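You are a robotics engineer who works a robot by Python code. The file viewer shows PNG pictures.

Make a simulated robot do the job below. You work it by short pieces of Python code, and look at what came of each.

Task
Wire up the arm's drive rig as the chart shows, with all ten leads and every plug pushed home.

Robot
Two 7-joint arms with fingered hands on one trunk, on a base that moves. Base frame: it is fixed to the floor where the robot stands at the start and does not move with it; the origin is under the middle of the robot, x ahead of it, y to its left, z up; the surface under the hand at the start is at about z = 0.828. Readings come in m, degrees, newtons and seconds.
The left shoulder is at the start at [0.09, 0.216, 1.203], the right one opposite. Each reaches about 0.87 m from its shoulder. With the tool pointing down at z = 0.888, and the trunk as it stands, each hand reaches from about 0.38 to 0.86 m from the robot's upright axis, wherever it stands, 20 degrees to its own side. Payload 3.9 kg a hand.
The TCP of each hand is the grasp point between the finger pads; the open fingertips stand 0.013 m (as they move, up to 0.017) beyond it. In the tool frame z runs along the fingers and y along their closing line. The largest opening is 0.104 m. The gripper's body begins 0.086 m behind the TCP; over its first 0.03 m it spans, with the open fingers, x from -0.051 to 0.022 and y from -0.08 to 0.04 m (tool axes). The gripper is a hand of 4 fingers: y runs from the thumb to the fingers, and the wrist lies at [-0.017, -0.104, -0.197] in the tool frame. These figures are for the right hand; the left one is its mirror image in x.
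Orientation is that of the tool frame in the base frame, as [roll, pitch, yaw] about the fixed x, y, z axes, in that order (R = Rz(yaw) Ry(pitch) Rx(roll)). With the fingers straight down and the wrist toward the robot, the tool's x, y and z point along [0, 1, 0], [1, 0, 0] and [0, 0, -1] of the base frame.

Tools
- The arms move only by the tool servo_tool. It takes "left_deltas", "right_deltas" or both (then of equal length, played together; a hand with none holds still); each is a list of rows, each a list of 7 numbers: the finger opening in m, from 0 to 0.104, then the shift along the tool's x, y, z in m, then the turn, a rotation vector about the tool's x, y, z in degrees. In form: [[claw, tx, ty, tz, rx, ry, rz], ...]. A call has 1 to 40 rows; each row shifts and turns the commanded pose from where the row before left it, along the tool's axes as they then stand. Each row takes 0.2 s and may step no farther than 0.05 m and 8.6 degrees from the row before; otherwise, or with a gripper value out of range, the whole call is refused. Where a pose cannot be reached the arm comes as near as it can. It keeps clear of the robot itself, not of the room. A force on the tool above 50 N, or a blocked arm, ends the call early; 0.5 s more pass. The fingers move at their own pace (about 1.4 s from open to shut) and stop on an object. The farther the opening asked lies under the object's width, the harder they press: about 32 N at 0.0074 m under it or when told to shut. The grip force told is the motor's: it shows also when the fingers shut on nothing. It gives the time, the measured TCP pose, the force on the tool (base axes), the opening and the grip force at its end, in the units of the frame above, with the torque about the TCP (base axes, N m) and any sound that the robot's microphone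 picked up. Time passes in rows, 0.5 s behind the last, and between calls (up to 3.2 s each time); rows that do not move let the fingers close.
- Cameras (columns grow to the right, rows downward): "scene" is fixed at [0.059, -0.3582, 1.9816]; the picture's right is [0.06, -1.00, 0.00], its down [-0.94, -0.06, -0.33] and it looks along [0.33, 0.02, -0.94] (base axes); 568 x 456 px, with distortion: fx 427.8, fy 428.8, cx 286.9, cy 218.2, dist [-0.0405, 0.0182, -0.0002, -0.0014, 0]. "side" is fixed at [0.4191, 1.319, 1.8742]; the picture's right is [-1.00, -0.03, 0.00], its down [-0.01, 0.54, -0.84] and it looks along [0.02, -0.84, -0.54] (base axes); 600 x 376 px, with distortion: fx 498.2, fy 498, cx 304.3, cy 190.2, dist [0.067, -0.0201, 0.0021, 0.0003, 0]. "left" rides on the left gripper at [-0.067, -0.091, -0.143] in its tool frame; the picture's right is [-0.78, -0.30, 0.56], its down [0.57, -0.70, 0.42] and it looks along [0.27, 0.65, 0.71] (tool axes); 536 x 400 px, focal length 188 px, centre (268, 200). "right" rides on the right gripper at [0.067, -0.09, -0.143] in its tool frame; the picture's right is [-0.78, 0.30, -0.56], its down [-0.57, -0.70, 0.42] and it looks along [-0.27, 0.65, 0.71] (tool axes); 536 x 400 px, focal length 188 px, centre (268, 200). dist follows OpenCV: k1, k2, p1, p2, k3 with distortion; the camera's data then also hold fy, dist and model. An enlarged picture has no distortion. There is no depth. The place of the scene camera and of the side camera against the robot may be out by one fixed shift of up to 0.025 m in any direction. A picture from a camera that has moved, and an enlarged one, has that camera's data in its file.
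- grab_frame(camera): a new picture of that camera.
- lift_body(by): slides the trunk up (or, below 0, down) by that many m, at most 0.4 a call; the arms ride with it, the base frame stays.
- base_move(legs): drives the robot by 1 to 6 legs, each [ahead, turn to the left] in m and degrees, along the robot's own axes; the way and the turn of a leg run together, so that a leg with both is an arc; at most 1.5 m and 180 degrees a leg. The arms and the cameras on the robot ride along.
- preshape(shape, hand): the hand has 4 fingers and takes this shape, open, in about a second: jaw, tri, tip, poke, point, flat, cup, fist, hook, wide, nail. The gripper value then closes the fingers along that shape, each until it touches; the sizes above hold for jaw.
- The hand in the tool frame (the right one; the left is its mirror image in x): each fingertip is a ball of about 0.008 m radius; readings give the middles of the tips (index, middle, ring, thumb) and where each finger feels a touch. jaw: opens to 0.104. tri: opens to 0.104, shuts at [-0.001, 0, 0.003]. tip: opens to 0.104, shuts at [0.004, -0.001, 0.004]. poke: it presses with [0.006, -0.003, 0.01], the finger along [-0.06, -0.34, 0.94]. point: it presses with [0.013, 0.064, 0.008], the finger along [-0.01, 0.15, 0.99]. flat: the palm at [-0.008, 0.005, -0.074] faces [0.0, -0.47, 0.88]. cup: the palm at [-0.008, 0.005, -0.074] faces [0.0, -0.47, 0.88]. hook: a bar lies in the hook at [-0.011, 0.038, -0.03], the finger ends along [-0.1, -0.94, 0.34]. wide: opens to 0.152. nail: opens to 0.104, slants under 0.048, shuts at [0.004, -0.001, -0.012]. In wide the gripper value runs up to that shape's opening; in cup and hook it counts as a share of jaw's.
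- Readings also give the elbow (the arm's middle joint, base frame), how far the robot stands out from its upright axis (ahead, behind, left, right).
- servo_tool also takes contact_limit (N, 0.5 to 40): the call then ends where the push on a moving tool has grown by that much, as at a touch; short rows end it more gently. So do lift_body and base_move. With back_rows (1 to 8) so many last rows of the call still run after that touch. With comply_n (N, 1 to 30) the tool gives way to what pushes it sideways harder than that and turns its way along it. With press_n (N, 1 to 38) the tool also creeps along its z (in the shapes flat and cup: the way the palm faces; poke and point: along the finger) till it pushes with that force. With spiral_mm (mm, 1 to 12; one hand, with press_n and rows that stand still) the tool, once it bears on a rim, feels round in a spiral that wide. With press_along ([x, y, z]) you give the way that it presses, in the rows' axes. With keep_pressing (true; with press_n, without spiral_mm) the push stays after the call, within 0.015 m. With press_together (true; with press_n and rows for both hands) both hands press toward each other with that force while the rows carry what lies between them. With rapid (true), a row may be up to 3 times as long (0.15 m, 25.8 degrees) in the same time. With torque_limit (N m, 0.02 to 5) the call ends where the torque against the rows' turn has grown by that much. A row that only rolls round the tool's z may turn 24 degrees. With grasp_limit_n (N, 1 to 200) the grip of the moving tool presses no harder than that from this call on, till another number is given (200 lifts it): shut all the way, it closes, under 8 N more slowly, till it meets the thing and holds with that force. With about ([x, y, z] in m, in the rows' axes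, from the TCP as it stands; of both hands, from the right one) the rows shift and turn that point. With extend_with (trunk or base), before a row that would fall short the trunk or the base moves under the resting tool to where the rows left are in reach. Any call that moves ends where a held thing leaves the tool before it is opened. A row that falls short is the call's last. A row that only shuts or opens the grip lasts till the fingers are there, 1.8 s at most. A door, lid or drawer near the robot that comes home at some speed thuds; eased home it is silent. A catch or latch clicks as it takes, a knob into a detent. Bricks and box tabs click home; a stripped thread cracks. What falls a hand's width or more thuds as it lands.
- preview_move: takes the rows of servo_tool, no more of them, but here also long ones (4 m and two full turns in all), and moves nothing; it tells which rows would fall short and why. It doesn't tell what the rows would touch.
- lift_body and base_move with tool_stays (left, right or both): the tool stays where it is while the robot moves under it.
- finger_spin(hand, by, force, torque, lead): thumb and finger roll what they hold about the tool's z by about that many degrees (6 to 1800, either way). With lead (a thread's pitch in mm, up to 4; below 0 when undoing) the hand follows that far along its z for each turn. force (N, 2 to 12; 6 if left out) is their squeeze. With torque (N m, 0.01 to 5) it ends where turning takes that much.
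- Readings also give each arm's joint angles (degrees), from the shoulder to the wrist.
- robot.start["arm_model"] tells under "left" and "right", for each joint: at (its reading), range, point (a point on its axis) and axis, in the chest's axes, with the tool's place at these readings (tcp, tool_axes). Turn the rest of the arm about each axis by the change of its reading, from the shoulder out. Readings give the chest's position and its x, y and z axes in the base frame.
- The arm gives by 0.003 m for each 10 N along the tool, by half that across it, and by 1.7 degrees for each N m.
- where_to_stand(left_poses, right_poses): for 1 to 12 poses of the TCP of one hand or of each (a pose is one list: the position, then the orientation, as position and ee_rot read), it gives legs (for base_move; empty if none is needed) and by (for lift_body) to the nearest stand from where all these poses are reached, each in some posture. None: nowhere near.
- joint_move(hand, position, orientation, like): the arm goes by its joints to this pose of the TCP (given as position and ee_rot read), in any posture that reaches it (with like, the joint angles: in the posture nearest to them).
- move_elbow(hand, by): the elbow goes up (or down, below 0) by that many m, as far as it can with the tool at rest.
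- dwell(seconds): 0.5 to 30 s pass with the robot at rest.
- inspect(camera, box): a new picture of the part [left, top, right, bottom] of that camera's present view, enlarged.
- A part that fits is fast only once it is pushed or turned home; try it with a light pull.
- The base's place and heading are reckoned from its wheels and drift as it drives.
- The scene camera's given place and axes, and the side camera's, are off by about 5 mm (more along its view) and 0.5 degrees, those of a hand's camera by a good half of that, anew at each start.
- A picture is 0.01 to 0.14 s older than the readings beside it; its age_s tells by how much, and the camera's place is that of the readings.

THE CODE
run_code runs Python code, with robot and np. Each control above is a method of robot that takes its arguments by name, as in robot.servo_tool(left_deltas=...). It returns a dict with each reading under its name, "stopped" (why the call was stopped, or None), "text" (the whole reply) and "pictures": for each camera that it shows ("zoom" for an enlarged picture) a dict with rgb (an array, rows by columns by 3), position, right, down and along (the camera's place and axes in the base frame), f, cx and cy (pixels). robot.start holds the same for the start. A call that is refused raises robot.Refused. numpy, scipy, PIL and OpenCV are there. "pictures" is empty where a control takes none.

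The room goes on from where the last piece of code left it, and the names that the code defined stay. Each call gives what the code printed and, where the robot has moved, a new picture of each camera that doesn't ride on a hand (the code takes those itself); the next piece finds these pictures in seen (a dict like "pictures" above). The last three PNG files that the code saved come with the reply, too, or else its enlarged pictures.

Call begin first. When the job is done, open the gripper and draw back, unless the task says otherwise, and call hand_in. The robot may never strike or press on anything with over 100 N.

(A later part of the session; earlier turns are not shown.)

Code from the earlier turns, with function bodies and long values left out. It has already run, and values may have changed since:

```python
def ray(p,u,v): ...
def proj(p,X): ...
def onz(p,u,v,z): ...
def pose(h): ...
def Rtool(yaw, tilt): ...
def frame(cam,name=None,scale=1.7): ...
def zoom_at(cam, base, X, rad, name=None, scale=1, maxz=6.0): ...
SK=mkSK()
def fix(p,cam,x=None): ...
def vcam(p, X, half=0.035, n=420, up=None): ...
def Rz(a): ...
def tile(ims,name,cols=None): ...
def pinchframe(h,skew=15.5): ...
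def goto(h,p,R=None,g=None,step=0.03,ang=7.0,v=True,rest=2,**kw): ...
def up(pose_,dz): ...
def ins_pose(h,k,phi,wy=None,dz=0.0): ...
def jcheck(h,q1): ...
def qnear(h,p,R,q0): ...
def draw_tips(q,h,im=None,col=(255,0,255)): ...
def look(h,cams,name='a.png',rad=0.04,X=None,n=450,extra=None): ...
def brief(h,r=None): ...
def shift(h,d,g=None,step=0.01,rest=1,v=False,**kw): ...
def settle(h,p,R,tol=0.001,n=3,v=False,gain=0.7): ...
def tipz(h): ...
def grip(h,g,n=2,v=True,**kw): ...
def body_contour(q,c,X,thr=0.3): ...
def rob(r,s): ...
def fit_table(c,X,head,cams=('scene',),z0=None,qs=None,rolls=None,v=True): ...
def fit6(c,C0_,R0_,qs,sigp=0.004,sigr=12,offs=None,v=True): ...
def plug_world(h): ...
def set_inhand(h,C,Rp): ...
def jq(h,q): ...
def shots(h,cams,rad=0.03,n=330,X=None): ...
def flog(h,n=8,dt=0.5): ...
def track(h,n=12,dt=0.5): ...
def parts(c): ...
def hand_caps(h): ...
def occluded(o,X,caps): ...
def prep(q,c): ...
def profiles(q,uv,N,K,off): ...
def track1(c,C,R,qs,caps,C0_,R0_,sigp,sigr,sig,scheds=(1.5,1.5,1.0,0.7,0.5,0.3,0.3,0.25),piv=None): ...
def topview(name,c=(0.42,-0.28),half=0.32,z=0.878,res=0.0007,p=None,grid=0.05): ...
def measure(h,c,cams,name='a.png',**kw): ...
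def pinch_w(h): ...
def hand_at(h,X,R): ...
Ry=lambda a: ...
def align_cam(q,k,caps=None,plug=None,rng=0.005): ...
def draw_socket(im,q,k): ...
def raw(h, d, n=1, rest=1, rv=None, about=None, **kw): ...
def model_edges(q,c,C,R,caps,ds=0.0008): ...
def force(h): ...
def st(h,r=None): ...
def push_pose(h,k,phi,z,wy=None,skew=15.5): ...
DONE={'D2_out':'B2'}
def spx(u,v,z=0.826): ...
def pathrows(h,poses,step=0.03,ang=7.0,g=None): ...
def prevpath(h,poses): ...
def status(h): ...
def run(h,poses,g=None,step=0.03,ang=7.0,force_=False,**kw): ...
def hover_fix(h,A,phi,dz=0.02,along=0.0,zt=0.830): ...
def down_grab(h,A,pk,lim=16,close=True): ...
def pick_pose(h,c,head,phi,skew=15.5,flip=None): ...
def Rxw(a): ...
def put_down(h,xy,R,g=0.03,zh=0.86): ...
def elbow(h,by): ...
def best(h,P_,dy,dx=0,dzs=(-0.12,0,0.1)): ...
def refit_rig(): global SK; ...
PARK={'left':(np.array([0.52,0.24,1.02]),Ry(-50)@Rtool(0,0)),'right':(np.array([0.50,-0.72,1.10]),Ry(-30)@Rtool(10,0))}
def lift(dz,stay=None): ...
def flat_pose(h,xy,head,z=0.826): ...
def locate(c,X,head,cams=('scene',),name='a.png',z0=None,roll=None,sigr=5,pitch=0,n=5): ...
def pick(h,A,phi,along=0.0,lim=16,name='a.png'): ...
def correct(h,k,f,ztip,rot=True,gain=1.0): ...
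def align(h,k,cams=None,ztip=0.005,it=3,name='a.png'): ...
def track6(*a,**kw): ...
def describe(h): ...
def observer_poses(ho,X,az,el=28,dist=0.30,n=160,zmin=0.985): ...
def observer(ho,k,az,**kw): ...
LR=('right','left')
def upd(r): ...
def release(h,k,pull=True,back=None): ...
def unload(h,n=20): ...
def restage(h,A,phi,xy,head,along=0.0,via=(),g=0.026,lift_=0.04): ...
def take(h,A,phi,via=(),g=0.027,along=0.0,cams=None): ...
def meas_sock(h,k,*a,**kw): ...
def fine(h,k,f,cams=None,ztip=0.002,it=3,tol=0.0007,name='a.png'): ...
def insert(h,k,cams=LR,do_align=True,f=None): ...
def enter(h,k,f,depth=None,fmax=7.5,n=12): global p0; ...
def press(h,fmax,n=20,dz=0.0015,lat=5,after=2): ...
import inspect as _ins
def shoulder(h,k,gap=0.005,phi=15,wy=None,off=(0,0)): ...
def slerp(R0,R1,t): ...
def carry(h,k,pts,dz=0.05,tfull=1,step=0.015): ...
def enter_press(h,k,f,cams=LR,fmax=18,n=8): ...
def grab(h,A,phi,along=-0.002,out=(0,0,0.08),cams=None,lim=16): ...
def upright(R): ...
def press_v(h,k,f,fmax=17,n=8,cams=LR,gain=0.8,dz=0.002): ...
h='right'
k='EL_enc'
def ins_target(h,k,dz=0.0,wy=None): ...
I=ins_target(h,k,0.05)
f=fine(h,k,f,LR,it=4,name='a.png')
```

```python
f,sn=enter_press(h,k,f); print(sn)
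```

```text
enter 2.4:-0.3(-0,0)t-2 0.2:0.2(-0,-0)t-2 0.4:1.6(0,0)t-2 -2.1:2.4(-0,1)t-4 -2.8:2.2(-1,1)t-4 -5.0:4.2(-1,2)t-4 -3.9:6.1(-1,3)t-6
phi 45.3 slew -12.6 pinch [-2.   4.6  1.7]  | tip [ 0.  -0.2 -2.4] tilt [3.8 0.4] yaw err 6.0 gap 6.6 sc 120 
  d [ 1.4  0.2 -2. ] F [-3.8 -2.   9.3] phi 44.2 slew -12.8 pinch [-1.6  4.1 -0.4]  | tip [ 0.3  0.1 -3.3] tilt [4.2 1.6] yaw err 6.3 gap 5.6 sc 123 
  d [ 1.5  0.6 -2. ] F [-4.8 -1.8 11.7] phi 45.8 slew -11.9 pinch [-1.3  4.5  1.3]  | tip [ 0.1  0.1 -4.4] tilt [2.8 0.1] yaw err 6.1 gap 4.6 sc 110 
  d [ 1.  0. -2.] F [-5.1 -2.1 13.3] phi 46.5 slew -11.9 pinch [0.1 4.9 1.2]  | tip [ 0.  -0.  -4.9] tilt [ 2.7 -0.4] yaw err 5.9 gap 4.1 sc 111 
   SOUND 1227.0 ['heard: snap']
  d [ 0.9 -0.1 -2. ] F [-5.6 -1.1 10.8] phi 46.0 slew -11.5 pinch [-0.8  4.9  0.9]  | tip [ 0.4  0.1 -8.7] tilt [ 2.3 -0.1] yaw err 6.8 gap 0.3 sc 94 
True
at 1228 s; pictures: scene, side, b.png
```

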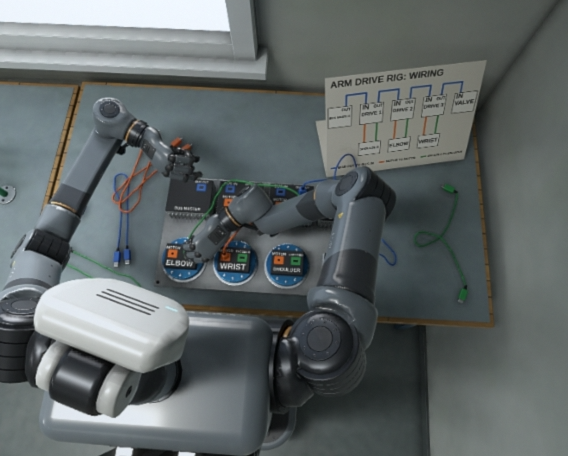

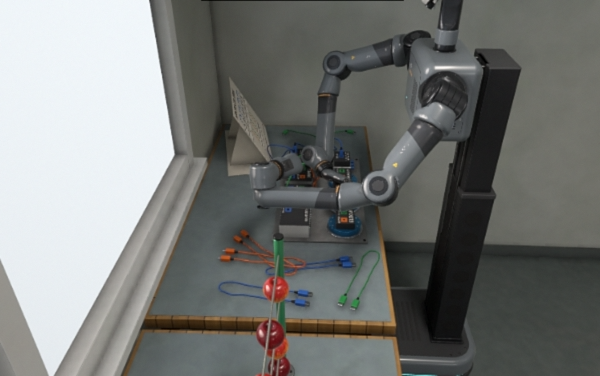

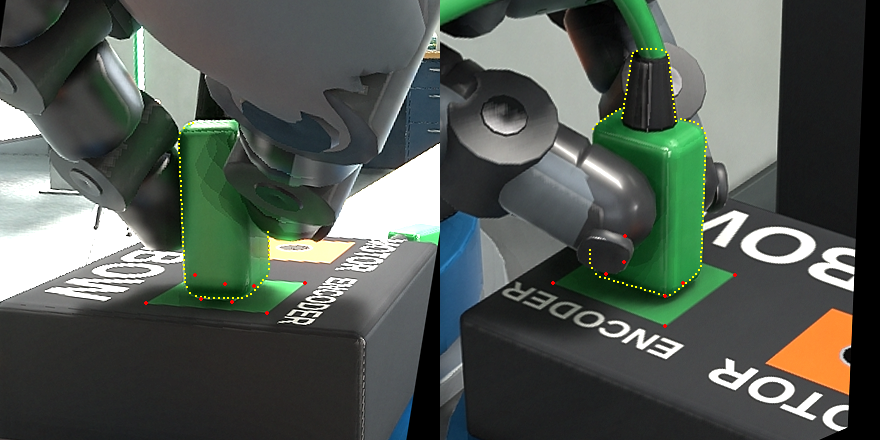

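```python
raw(h,[0.003,0,0],1,1)
release(h,k,back=np.array([0.0,-0.01,0.09]))
tile(shots(h,['right','left'],rad=0.05,n=400,X=SK[k]+[0,0,0.02]),'c.png')
run('left',[(np.array([0.52,0.08,1.10]),slerp(pose('left')[1],PARK['left'][1],0.5)),(np.array([0.52,0.24,1.08]),PARK['left'][1])])
run('right',[(np.array([0.42,-0.30,1.12]),Rz(np.radians(-60))@pose('right')[1]),(np.array([0.5,-0.55,1.12]),Rtool(30,0)),PARK['right']])
tile(shots(h,['side','scene'],rad=0.22,n=600,X=np.array([0.43,-0.22,0.9])),'b.png')
```

```text
pull 0.1:1.2 0.5:-0.9 1.5:-3.9
done: ['D2_out', 'D3_in', 'D3_out', 'V_in', 'D2_enc', 'D3_mot', 'WR_mot', 'EL_enc']
preview: every row is in reach
l p=[0.5195, 0.2384, 1.0801] F=[0.31, 0.41, -0.16] w=0.0279 gf=0.0 q=[-25, 32, 14, 106, -53, 9, 89]    err mm [-0.5 -1.6  0.1] deg 0.3
   margin 38 clear 0.185 palm-pole elbow [-0.0337, 0.1786, 1.1093]
preview: every row is in reach
r p=[0.5006, -0.7199, 1.1011] F=[0.16, -0.04, -0.21] w=0.0293 gf=0.0 q=[-33, 71, 16, 95, -44, 18, 108]    err mm [0.6 0.1 1.1] deg 0.4
   margin 32 clear 0.148 fore-rwall elbow [-0.0198, -0.6925, 1.2669]
at 1255 s; pictures: scene, side, c.png, b.png
```

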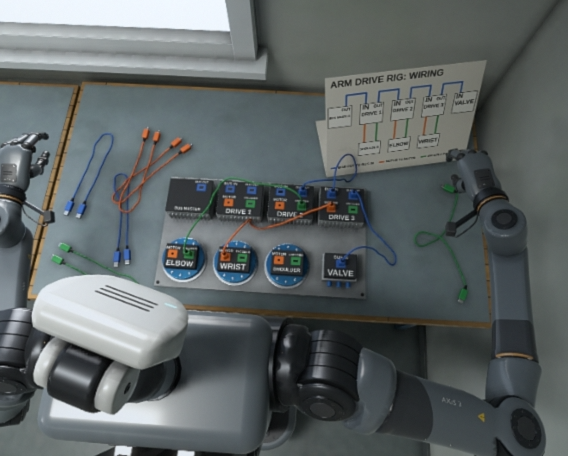

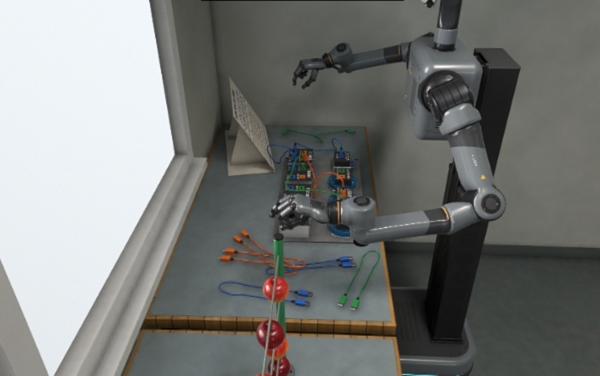

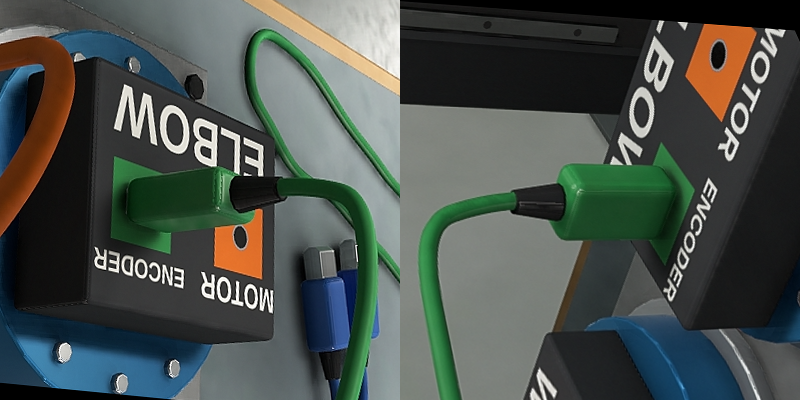

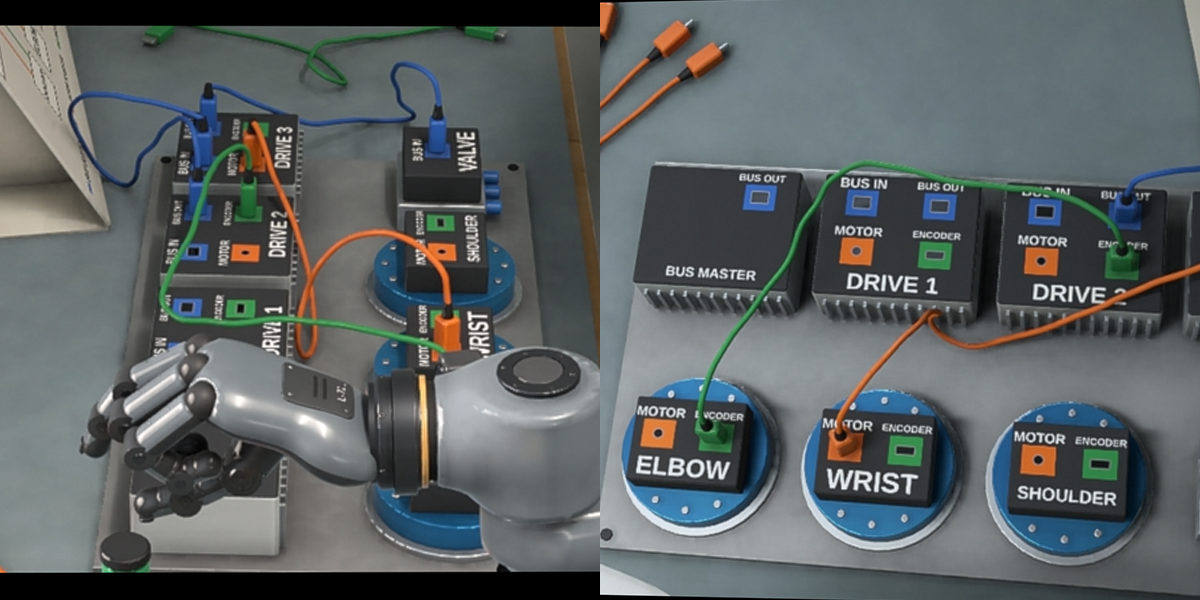

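```python
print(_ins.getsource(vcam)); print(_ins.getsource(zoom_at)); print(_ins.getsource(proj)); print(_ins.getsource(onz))
import re
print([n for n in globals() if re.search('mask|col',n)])
run('left',[(np.array([0.45,0.30,1.30]),PARK['left'][1])])
X=np.array([0.45,-0.23,0.92])
V={c:vcam(fix(zoom_at(c,fix(frame(c),c),X,0.19),c),X,0.19,700) for c in('scene','side')}
tile([V[c]['rgb'] for c in V],'a.png')
```

```text
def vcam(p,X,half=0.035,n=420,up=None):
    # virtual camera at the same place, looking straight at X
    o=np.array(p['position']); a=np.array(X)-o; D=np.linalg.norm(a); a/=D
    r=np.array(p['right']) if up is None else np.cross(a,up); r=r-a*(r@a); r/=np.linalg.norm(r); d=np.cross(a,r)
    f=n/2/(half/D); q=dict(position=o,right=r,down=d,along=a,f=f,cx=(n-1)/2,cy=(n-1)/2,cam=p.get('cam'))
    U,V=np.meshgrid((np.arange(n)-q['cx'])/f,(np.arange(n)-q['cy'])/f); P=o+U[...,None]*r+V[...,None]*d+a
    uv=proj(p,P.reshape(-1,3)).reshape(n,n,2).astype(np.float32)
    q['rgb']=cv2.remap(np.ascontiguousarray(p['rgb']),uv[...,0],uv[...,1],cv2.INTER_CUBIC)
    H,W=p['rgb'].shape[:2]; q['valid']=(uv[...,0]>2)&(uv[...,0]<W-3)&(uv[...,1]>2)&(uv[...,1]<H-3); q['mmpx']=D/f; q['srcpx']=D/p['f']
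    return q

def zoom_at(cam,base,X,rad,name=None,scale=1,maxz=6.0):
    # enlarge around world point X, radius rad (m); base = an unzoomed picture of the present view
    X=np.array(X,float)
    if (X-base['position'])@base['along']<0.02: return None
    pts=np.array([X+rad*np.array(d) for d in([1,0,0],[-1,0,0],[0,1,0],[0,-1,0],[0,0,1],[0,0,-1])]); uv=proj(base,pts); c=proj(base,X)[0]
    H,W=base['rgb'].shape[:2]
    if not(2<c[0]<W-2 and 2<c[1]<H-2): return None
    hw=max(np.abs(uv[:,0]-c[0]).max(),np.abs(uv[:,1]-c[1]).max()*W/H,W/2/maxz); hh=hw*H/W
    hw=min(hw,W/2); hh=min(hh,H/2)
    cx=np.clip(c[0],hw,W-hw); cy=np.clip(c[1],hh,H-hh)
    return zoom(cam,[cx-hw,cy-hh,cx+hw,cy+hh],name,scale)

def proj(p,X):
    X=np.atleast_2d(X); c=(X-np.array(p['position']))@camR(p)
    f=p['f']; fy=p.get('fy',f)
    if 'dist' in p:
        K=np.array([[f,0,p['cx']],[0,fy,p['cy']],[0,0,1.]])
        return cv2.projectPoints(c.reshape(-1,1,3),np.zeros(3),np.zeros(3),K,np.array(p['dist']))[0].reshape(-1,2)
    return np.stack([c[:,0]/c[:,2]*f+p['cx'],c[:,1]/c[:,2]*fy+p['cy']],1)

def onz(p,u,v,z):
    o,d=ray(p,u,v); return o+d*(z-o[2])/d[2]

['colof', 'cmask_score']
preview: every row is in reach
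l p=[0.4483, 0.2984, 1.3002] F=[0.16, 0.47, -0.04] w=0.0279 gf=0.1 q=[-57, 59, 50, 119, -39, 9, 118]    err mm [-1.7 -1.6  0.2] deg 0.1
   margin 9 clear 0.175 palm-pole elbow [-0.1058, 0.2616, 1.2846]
at 1257 s; pictures: scene, side, a.png
```

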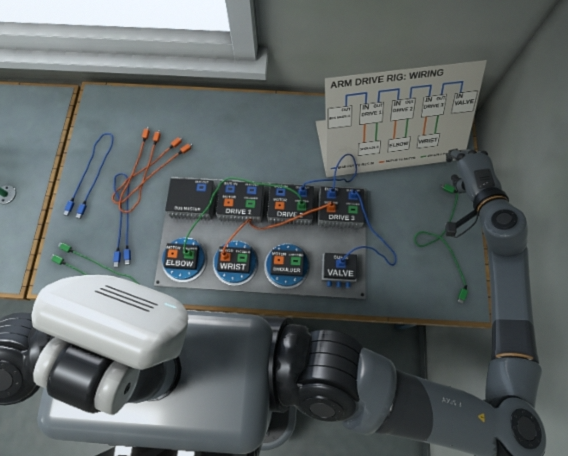

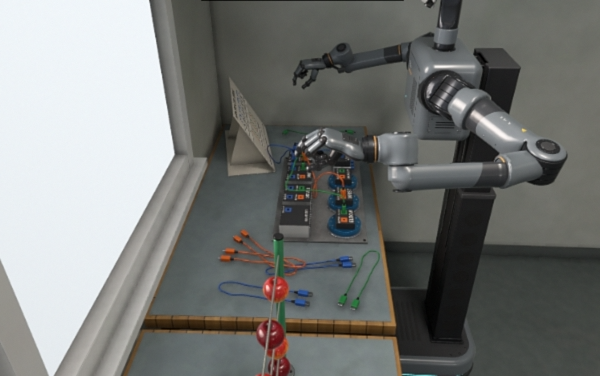

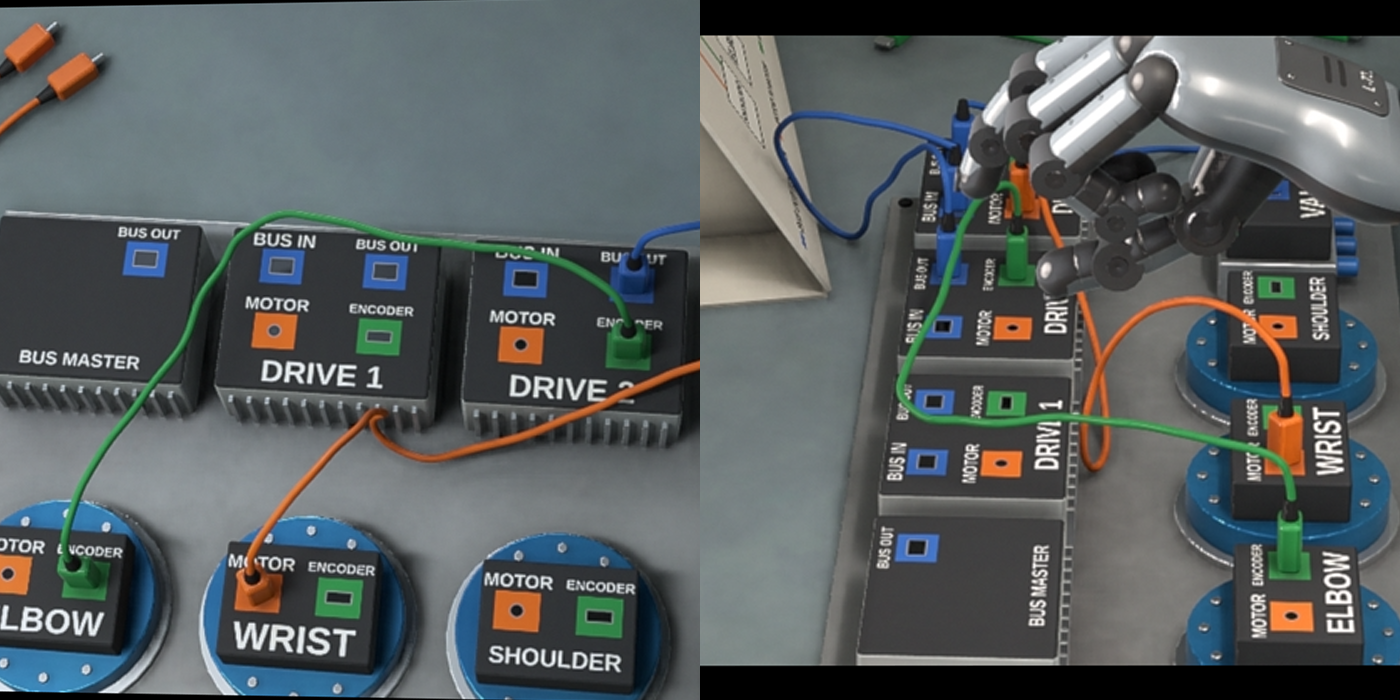

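```python
def tri2(p1,uv1,p2,uv2):
    o1,d1=ray(p1,*uv1); o2,d2=ray(p2,*uv2); t=np.linalg.lstsq(np.array([d1,-d2]).T,o2-o1,rcond=None)[0]; a=o1+t[0]*d1; b=o2+t[1]*d2; return (a+b)/2,np.linalg.norm(a-b)
def tri_curve(p1,pts1,p2,pts2):
    pts2=np.array(pts2,float); dense=np.concatenate([np.linspace(a,b,20) for a,b in zip(pts2[:-1],pts2[1:])])
    for uv in pts1:
        r=[tri2(p1,uv,p2,w) for w in dense]; r=[x for x in r if 0.81<x[0][2]<1.05]
        if r: x=min(r,key=lambda a:a[1]); print(uv,np.round(x[0],3),'%.1f'%(x[1]*1000))
side=[(a-700,b) for a,b in [(1290,500),(1270,455),(1200,435),(1100,421),(1000,421),(940,420),(908,410),(900,385),(915,330),(945,280),(965,215),(1000,187),(1018,205)]]
tri_curve(V['scene'],[(85,470),(150,385),(205,290),(245,230),(290,215),(350,225),(410,240),(480,245),(550,255),(600,280)],V['side'],side)
```

```text
(85, 470) [ 0.365 -0.101  0.949] 0.5
(150, 385) [ 0.417 -0.127  0.94 ] 0.5
(205, 290) [ 0.479 -0.148  0.926] 0.4
(245, 230) [ 0.468 -0.187  1.036] 0.3
(290, 215) [ 0.48  -0.208  1.029] 0.0
(350, 225) [ 0.484 -0.236  1.011] 0.1
(410, 240) [ 0.533 -0.254  0.88 ] 0.0
(480, 245) [ 0.527 -0.295  0.891] 0.1
(550, 255) [ 0.5   -0.336  0.943] 0.2
(600, 280) [ 0.489 -0.363  0.94 ] 0.1
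at 1257 s; pictures: none, as the robot has not moved
```

```python
for a,b in [((245,230),(915,413)),((290,215),(900,390)),((350,225),(903,365)),((410,240),(915,330)),((480,245),(945,280))]:
    print(tri2(V['scene'],a,V['side'],(b[0]-700,b[1])))
tri_curve(V['scene'],[(245,230),(265,218),(290,215),(320,219),(350,225)],V['side'],[(a-700,b) for a,b in [(1000,421),(940,420),(908,410),(900,385),(907,350)]])
```

```text
(array([ 0.519 , -0.1653,  0.9191]), np.float64(0.0008858392802775953))
(array([ 0.529 , -0.1896,  0.9182]), np.float64(0.00036275895945482817))
(array([ 0.5283, -0.2232,  0.9123]), np.float64(0.002206123858640546))
(array([ 0.5223, -0.2577,  0.9128]), np.float64(0.005527641231772523))
(array([ 0.5114, -0.2968,  0.9241]), np.float64(0.0031159874247077327))
(245, 230) [ 0.519 -0.165  0.919] 0.3
(265, 218) [ 0.526 -0.176  0.921] 0.1
(290, 215) [ 0.528 -0.19   0.92 ] 0.2
(320, 219) [ 0.529 -0.206  0.914] 0.1
(350, 225) [ 0.53  -0.222  0.905] 0.0
at 1257 s; pictures: none, as the robot has not moved
```

```python
h='right'
Rc=Rtool(12,0); Xc=np.array([0.529,-0.212,0.912]); pc=Xc-Rc@pinchframe(h)[0]
run('left',[(np.array([0.52,0.24,1.05]),PARK['left'][1])])
ok=run(h,[(np.array([0.52,-0.45,1.12]),Rc),(pc+[0,0,0.08],Rc)],g=0.03)
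goto(h,pc,Rc,step=0.01,contact_limit=3); settle(h,pc,Rc)
tile(shots(h,['right','side','scene'],rad=0.04,n=400),'a.png')
```

```text
preview: every row is in reach
l p=[0.5215, 0.2413, 1.049] F=[-0.11, -0.28, -0.34] w=0.0279 gf=0.0 q=[-22, 24, 15, 101, -55, 15, 83]    err mm [ 1.5  1.3 -1. ] deg 0.3
   margin 43 clear 0.184 palm-pole elbow [-0.0223, 0.1509, 1.0866]
preview: every row is in reach
r p=[0.529, -0.2135, 0.9958] F=[0.37, 0.36, -0.2] w=0.0308 gf=0.1 q=[37, 36, -61, 112, 17, -75, 63]    err mm [-1.3  2.3  0.1] deg 0.1
   margin 31 clear 0.179 palm-drives elbow [0.2579, -0.5517, 1.1548]
r p=[0.5325, -0.2176, 0.9152] F=[0.39, -0.28, 0.21] w=0.0308 gf=0.1 q=[33, 34, -66, 102, 11, -65, 65]    err mm [ 2.2 -1.8 -0.5] deg 0.1
at 1273 s; pictures: scene, side, a.png
```

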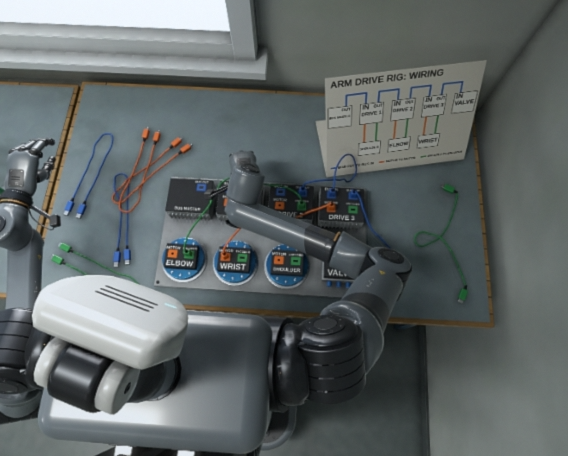

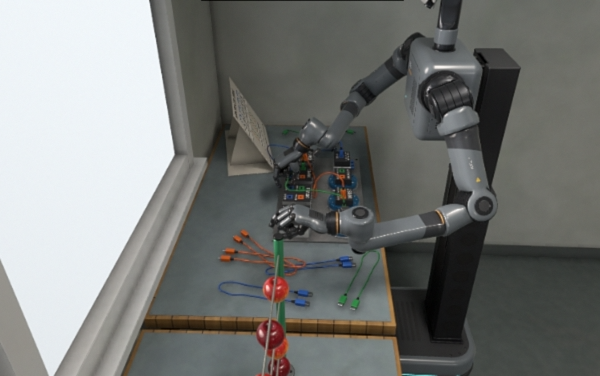

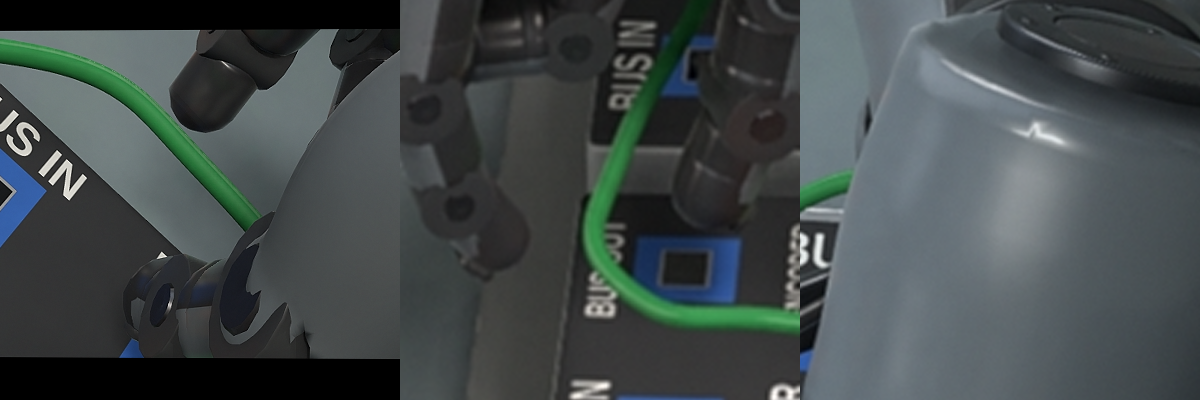

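```python
raw(h,[0,0,-0.001],1,1); grip(h,0.0,n=2,grasp_limit_n=8)
ims=shots(h,['right','side'],rad=0.04,n=400)
r=goto(h,[0.47,-0.235,0.925],Rc,step=0.01,contact_limit=3)
r=goto(h,[0.395,-0.27,0.915],Rc,step=0.01,contact_limit=3)
tile(ims+shots(h,['right','side'],rad=0.04,n=400),'a.png')
tile(shots(h,['side','scene'],rad=0.22,n=600,X=np.array([0.43,-0.22,0.9])),'b.png')
```

```text
r p=[0.5305, -0.2165, 0.9148] F=[0.01, -0.05, -0.03] w=0.0001 gf=7.6 q=[33, 33, -66, 102, 10, -65, 66]   
r p=[0.4687, -0.2354, 0.9256] F=[0.45, 0.09, -0.38] w=0.0001 gf=7.7 q=[27, 40, -67, 116, 5, -70, 68]    err mm [-1.3 -0.4  0.6] deg 0.4
r p=[0.3965, -0.2698, 0.9154] F=[0.15, 0.66, -0.35] w=0.0001 gf=7.8 q=[16, 50, -70, 127, -4, -68, 72]    err mm [1.5 0.2 0.4] deg 0.1
at 1283 s; pictures: scene, side, a.png, b.png
```

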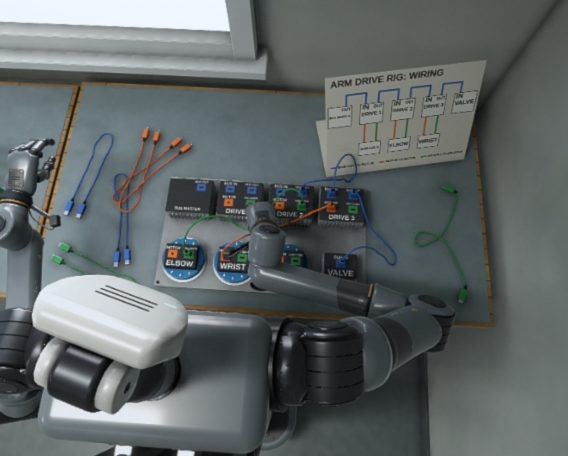

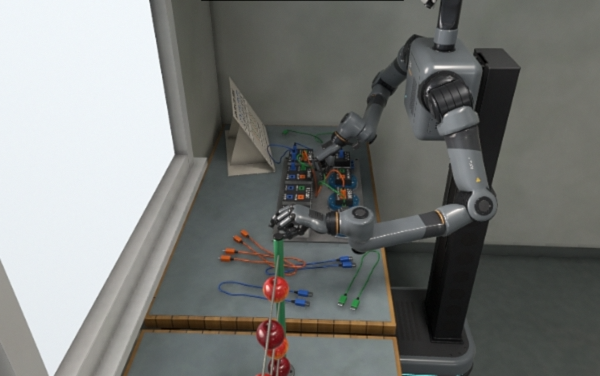

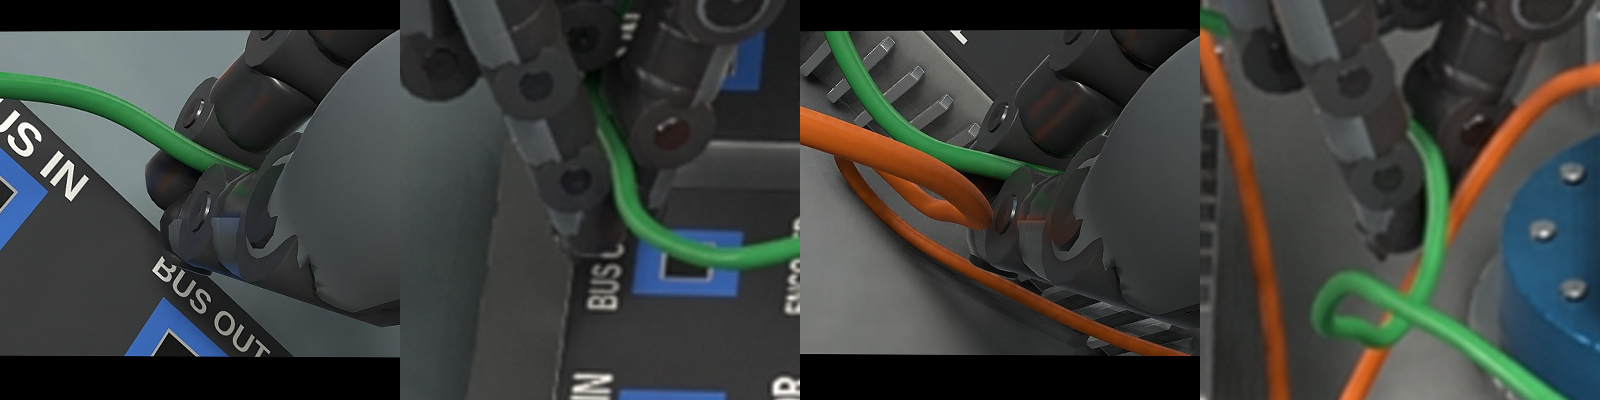

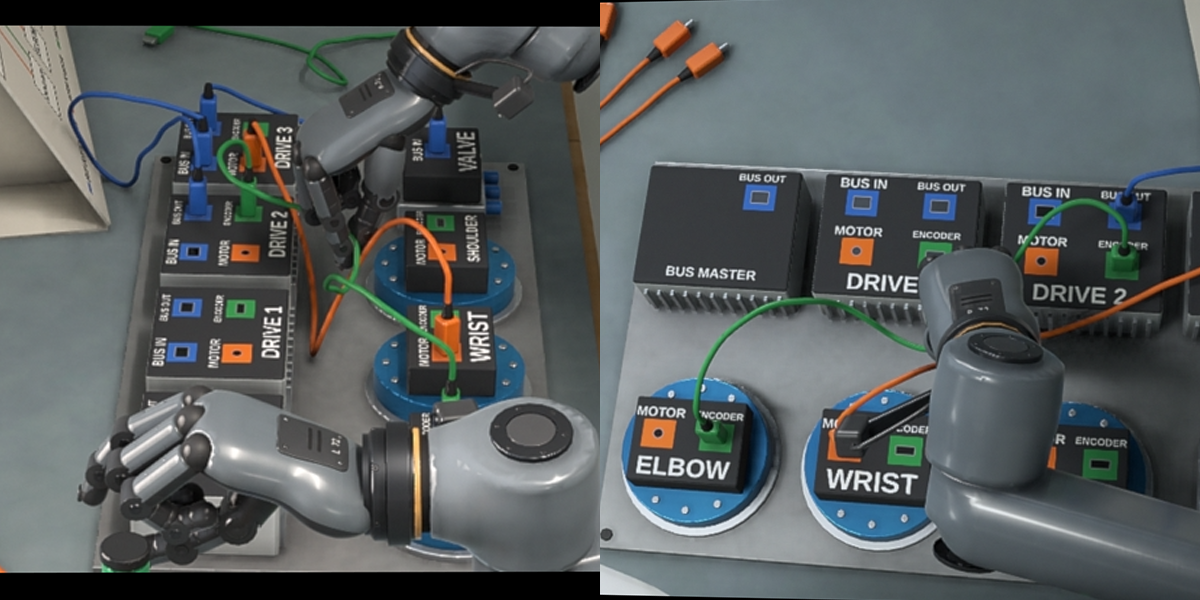

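```python
r=goto(h,[0.385,-0.275,0.865],Rc,step=0.006,contact_limit=2.5)
ims=shots(h,['side','scene'],rad=0.18,n=500,X=np.array([0.43,-0.25,0.9]))
grip(h,0.02,n=2)
r=shift(h,[0,0,0.12],step=0.01,contact_limit=3,v=True)
run(h,[(np.array([0.45,-0.55,1.10]),Rc)])
tile(ims+shots(h,['side','scene'],rad=0.18,n=500,X=np.array([0.43,-0.25,0.9])),'b.png',cols=2)
```

```text
r p=[0.3839, -0.2765, 0.8638] F=[0.05, 0.02, -0.14] w=0.0001 gf=7.6 q=[13, 49, -72, 120, -10, -62, 75]    err mm [-1.1 -1.5 -1.2] deg 0.1
r p=[0.3839, -0.2766, 0.8638] F=[0.25, -0.07, 0.08] w=0.0212 gf=0.0 q=[13, 49, -72, 120, -10, -62, 75]   
r p=[0.3849, -0.2742, 0.9833] F=[0.7, 0.5, 1.1] w=0.021 gf=0.0 q=[18, 54, -66, 139, 1, -77, 71]    err mm [ 1.   2.4 -0.5] deg 0.0
preview: every row is in reach
   SOUND 1295.5 ['heard: pop']
r p=[0.4494, -0.5501, 1.1033] F=[0.12, -0.01, 0.27] w=0.0218 gf=0.1 q=[-5, 34, 15, 135, 44, -92, 3]  ['heard: pop']  err mm [-0.6 -0.1  3.3] deg 0.3
   margin 9 clear 0.232 upper-motors elbow [0.0615, -0.591, 1.0969]
at 1296 s; pictures: scene, side, b.png
```

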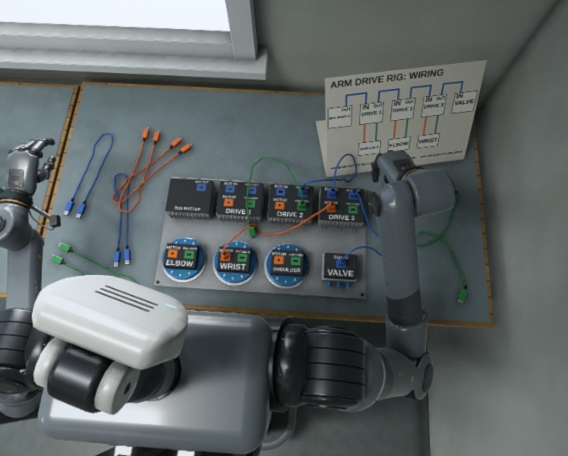

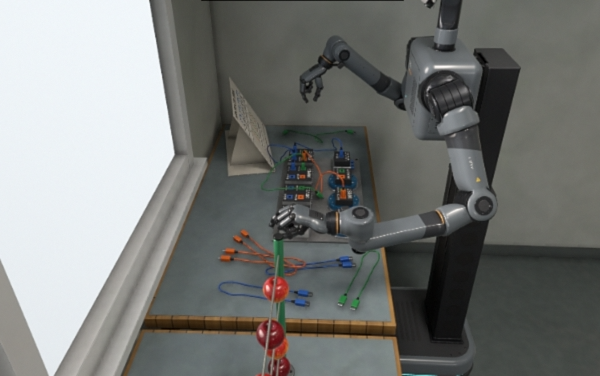

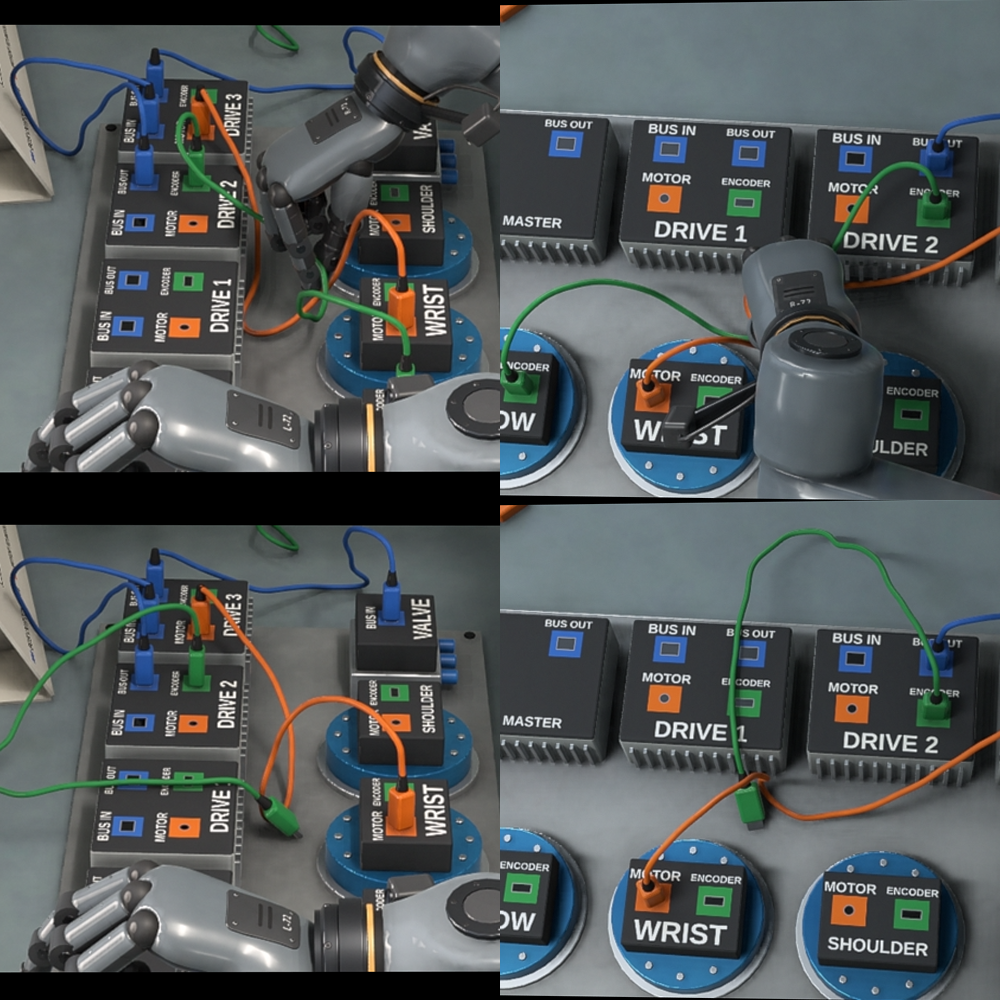

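```python
DONE.pop('EL_enc',None)
X=np.array([0.405,-0.245,0.845])
V={c:vcam(fix(zoom_at(c,fix(frame(c),c),X,0.04),c),X,0.04,450) for c in('scene','side')}
tile([V[c]['rgb'] for c in V]+shots(h,['side'],rad=0.06,n=450,X=np.array([0.48,-0.42,0.90])),'a.png')
frame('right','b.png')
```

```text
at 1296 s; pictures: a.png, b.png
```

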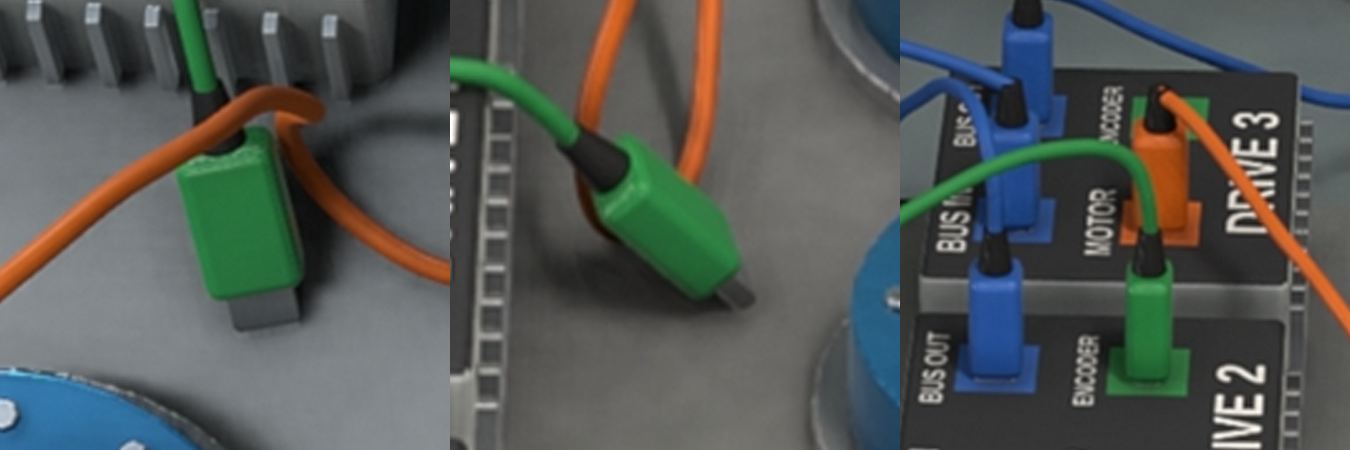

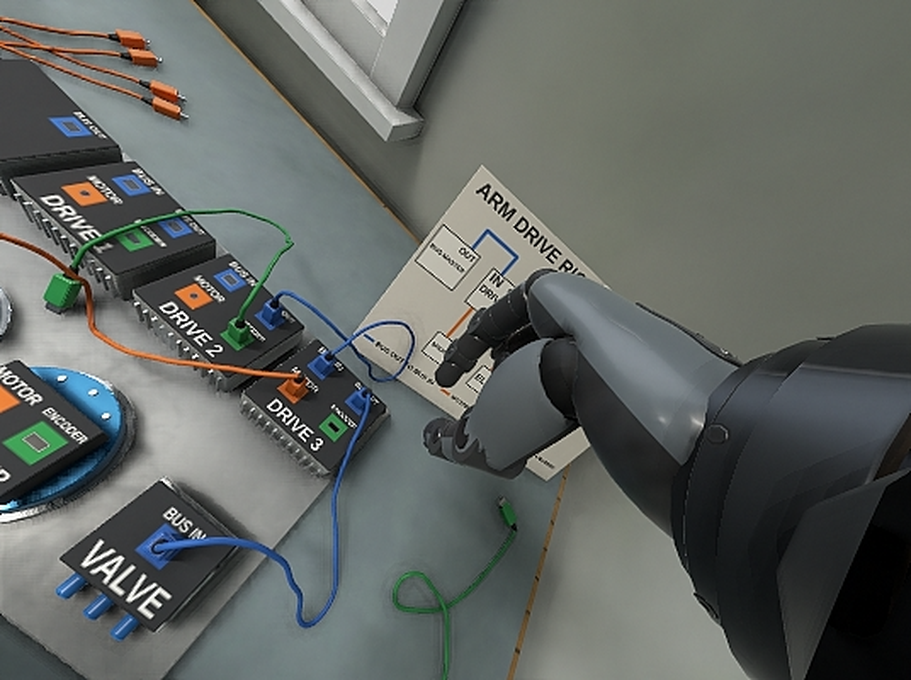

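```python
X=np.array([0.46,-0.24,0.89])
V={c:vcam(fix(zoom_at(c,fix(frame(c),c),X,0.10),c),X,0.10,600) for c in('scene','side')}
tile([V[c]['rgb'] for c in V],'a.png')
```

```text
at 1296 s; pictures: a.png
```

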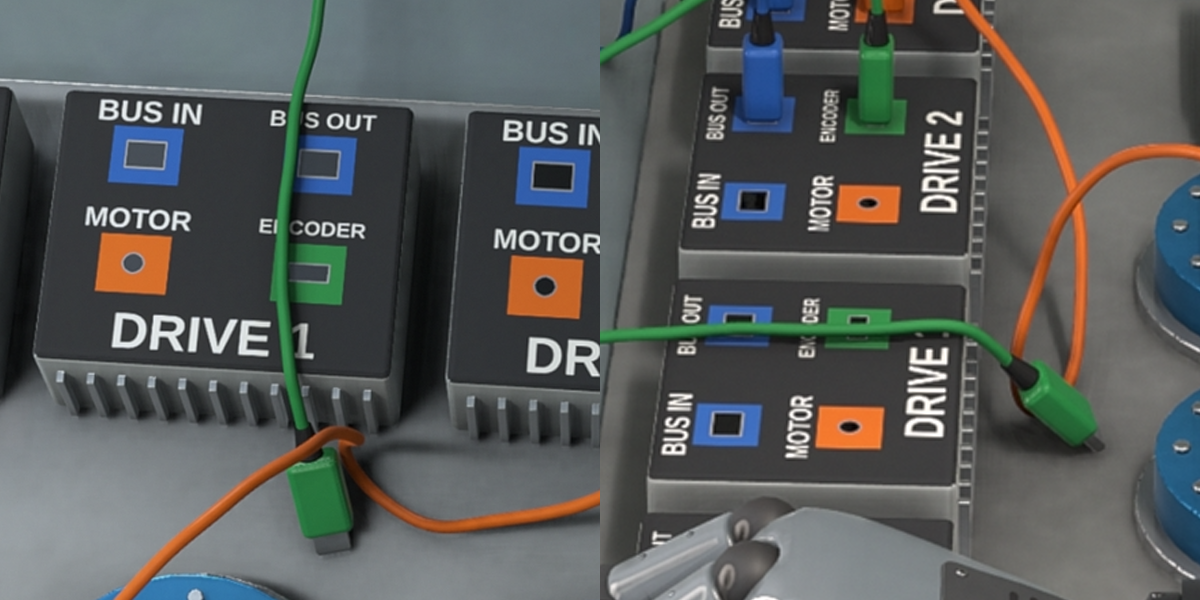

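```python
X=np.array([0.58,-0.27,0.87])
V={c:vcam(fix(zoom_at(c,fix(frame(c),c),X,0.11),c),X,0.11,600) for c in('scene','side')}
tile([V[c]['rgb'] for c in V],'a.png')
```

```text
at 1296 s; pictures: a.png
```

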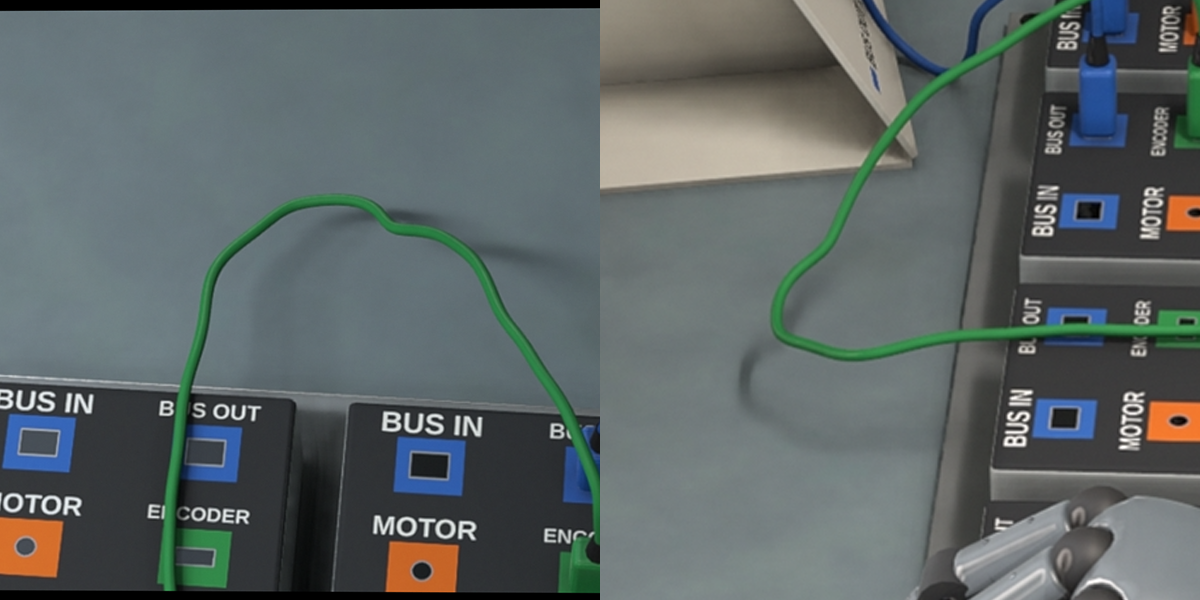

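```python
tri_curve(V['scene'],[(190,370),(200,330),(208,290),(225,255)],V['side'],[(a-600,b) for a,b in [(1020,334),(960,336),(900,348),(850,355),(810,346),(780,330)]])
Rc=Rtool(100,0); Xc=np.array([0.572,-0.234,0.853]); pc=Xc-Rc@pinchframe(h)[0]
ok=run(h,[(np.array([0.55,-0.35,1.10]),Rtool(60,0)),(pc+[0,0,0.10],Rc)],g=0.03)
tile(shots(h,['right','side','scene'],rad=0.08,n=400,X=Xc),'a.png')
```

```text
(190, 370) [ 0.546 -0.233  0.879] 0.1
(200, 330) [ 0.563 -0.235  0.875] 0.4
(208, 290) [ 0.582 -0.236  0.87 ] 0.3
(225, 255) [ 0.599 -0.241  0.865] 0.3
preview: every row is in reach
r p=[0.5774, -0.2305, 0.9562] F=[-0.09, -0.08, -0.31] w=0.0311 gf=0.1 q=[42, 18, -31, 74, 70, -83, -64]    err mm [ 1.5  2.3 -0.5] deg 0.3
   margin 31 clear 0.087 fore-chart elbow [0.2897, -0.4704, 1.1473]
at 1300 s; pictures: scene, side, a.png
```

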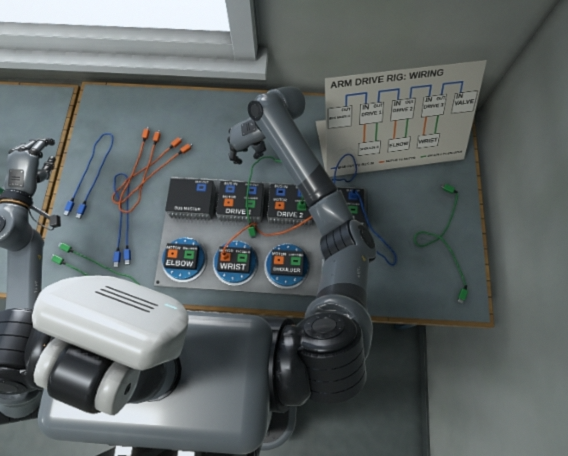

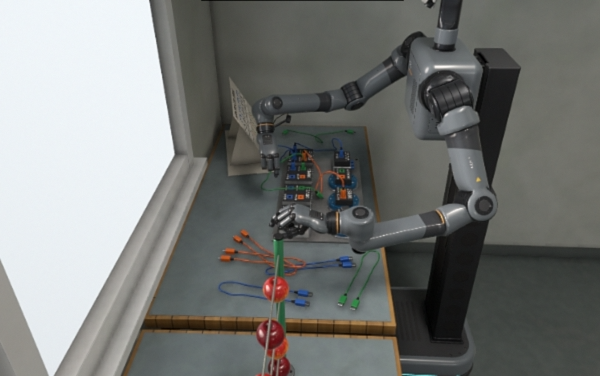

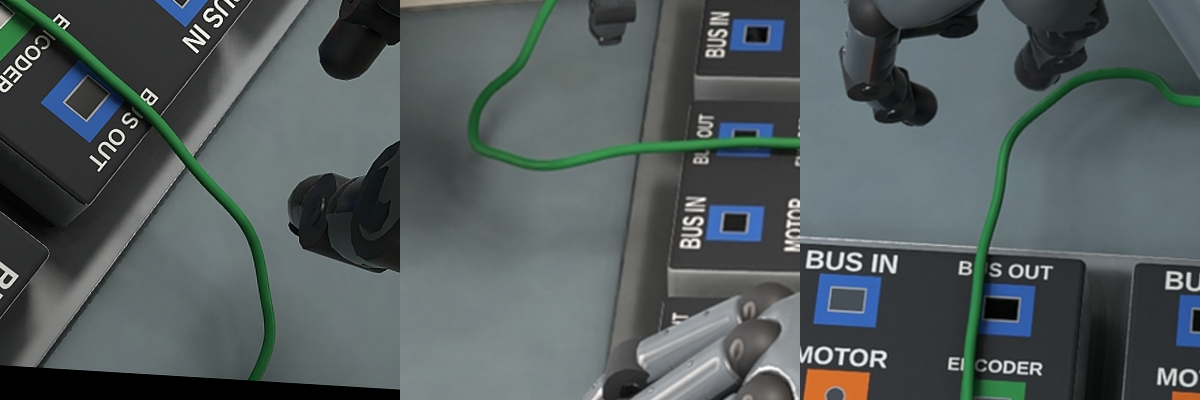

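```python
Xc=np.array([0.570,-0.235,0.861]); pc=Xc-Rc@pinchframe(h)[0]
r=goto(h,pc,Rc,step=0.01,contact_limit=2.5); status(h)
grip(h,0.0,n=2,grasp_limit_n=10)
ims=shots(h,['right'],rad=0.04,n=500)
r=goto(h,[0.55,-0.232,0.96],Rc,step=0.012,contact_limit=2.5)
if not r['stopped']: r=goto(h,[0.50,-0.225,1.08],Rtool(60,0),step=0.012,ang=4,contact_limit=2.5)
tile(ims+shots(h,['side','scene'],rad=0.2,n=500,X=np.array([0.48,-0.25,0.95])),'a.png')
```

```text
r p=[0.5736, -0.2346, 0.8655] F=[0.18, 0.1, -0.21] w=0.0311 gf=0.0 q=[41, 14, -34, 59, 69, -75, -74]    err mm [-0.3 -0.8  0.8] deg 0.2
   margin 37 clear 0.061 fore-chart elbow [0.283, -0.449, 1.1371]
r p=[0.5735, -0.2346, 0.8655] F=[0.08, -0.01, 0.0] w=0.0 gf=3.7 q=[41, 14, -34, 59, 69, -75, -74]   
r p=[0.5519, -0.2326, 0.9627] F=[-0.69, -0.38, 0.09] w=0.0 gf=10.3 q=[37, 20, -30, 83, 69, -85, -60]    err mm [ 1.9 -0.6  2.7] deg 0.2
r p=[0.4989, -0.224, 1.0784] F=[-0.15, -0.49, -0.68] w=0.0 gf=10.1 q=[25, 22, -28, 120, 44, -88, -6]    err mm [-1.1  1.  -1.6] deg 0.2
at 1318 s; pictures: scene, side, a.png
```

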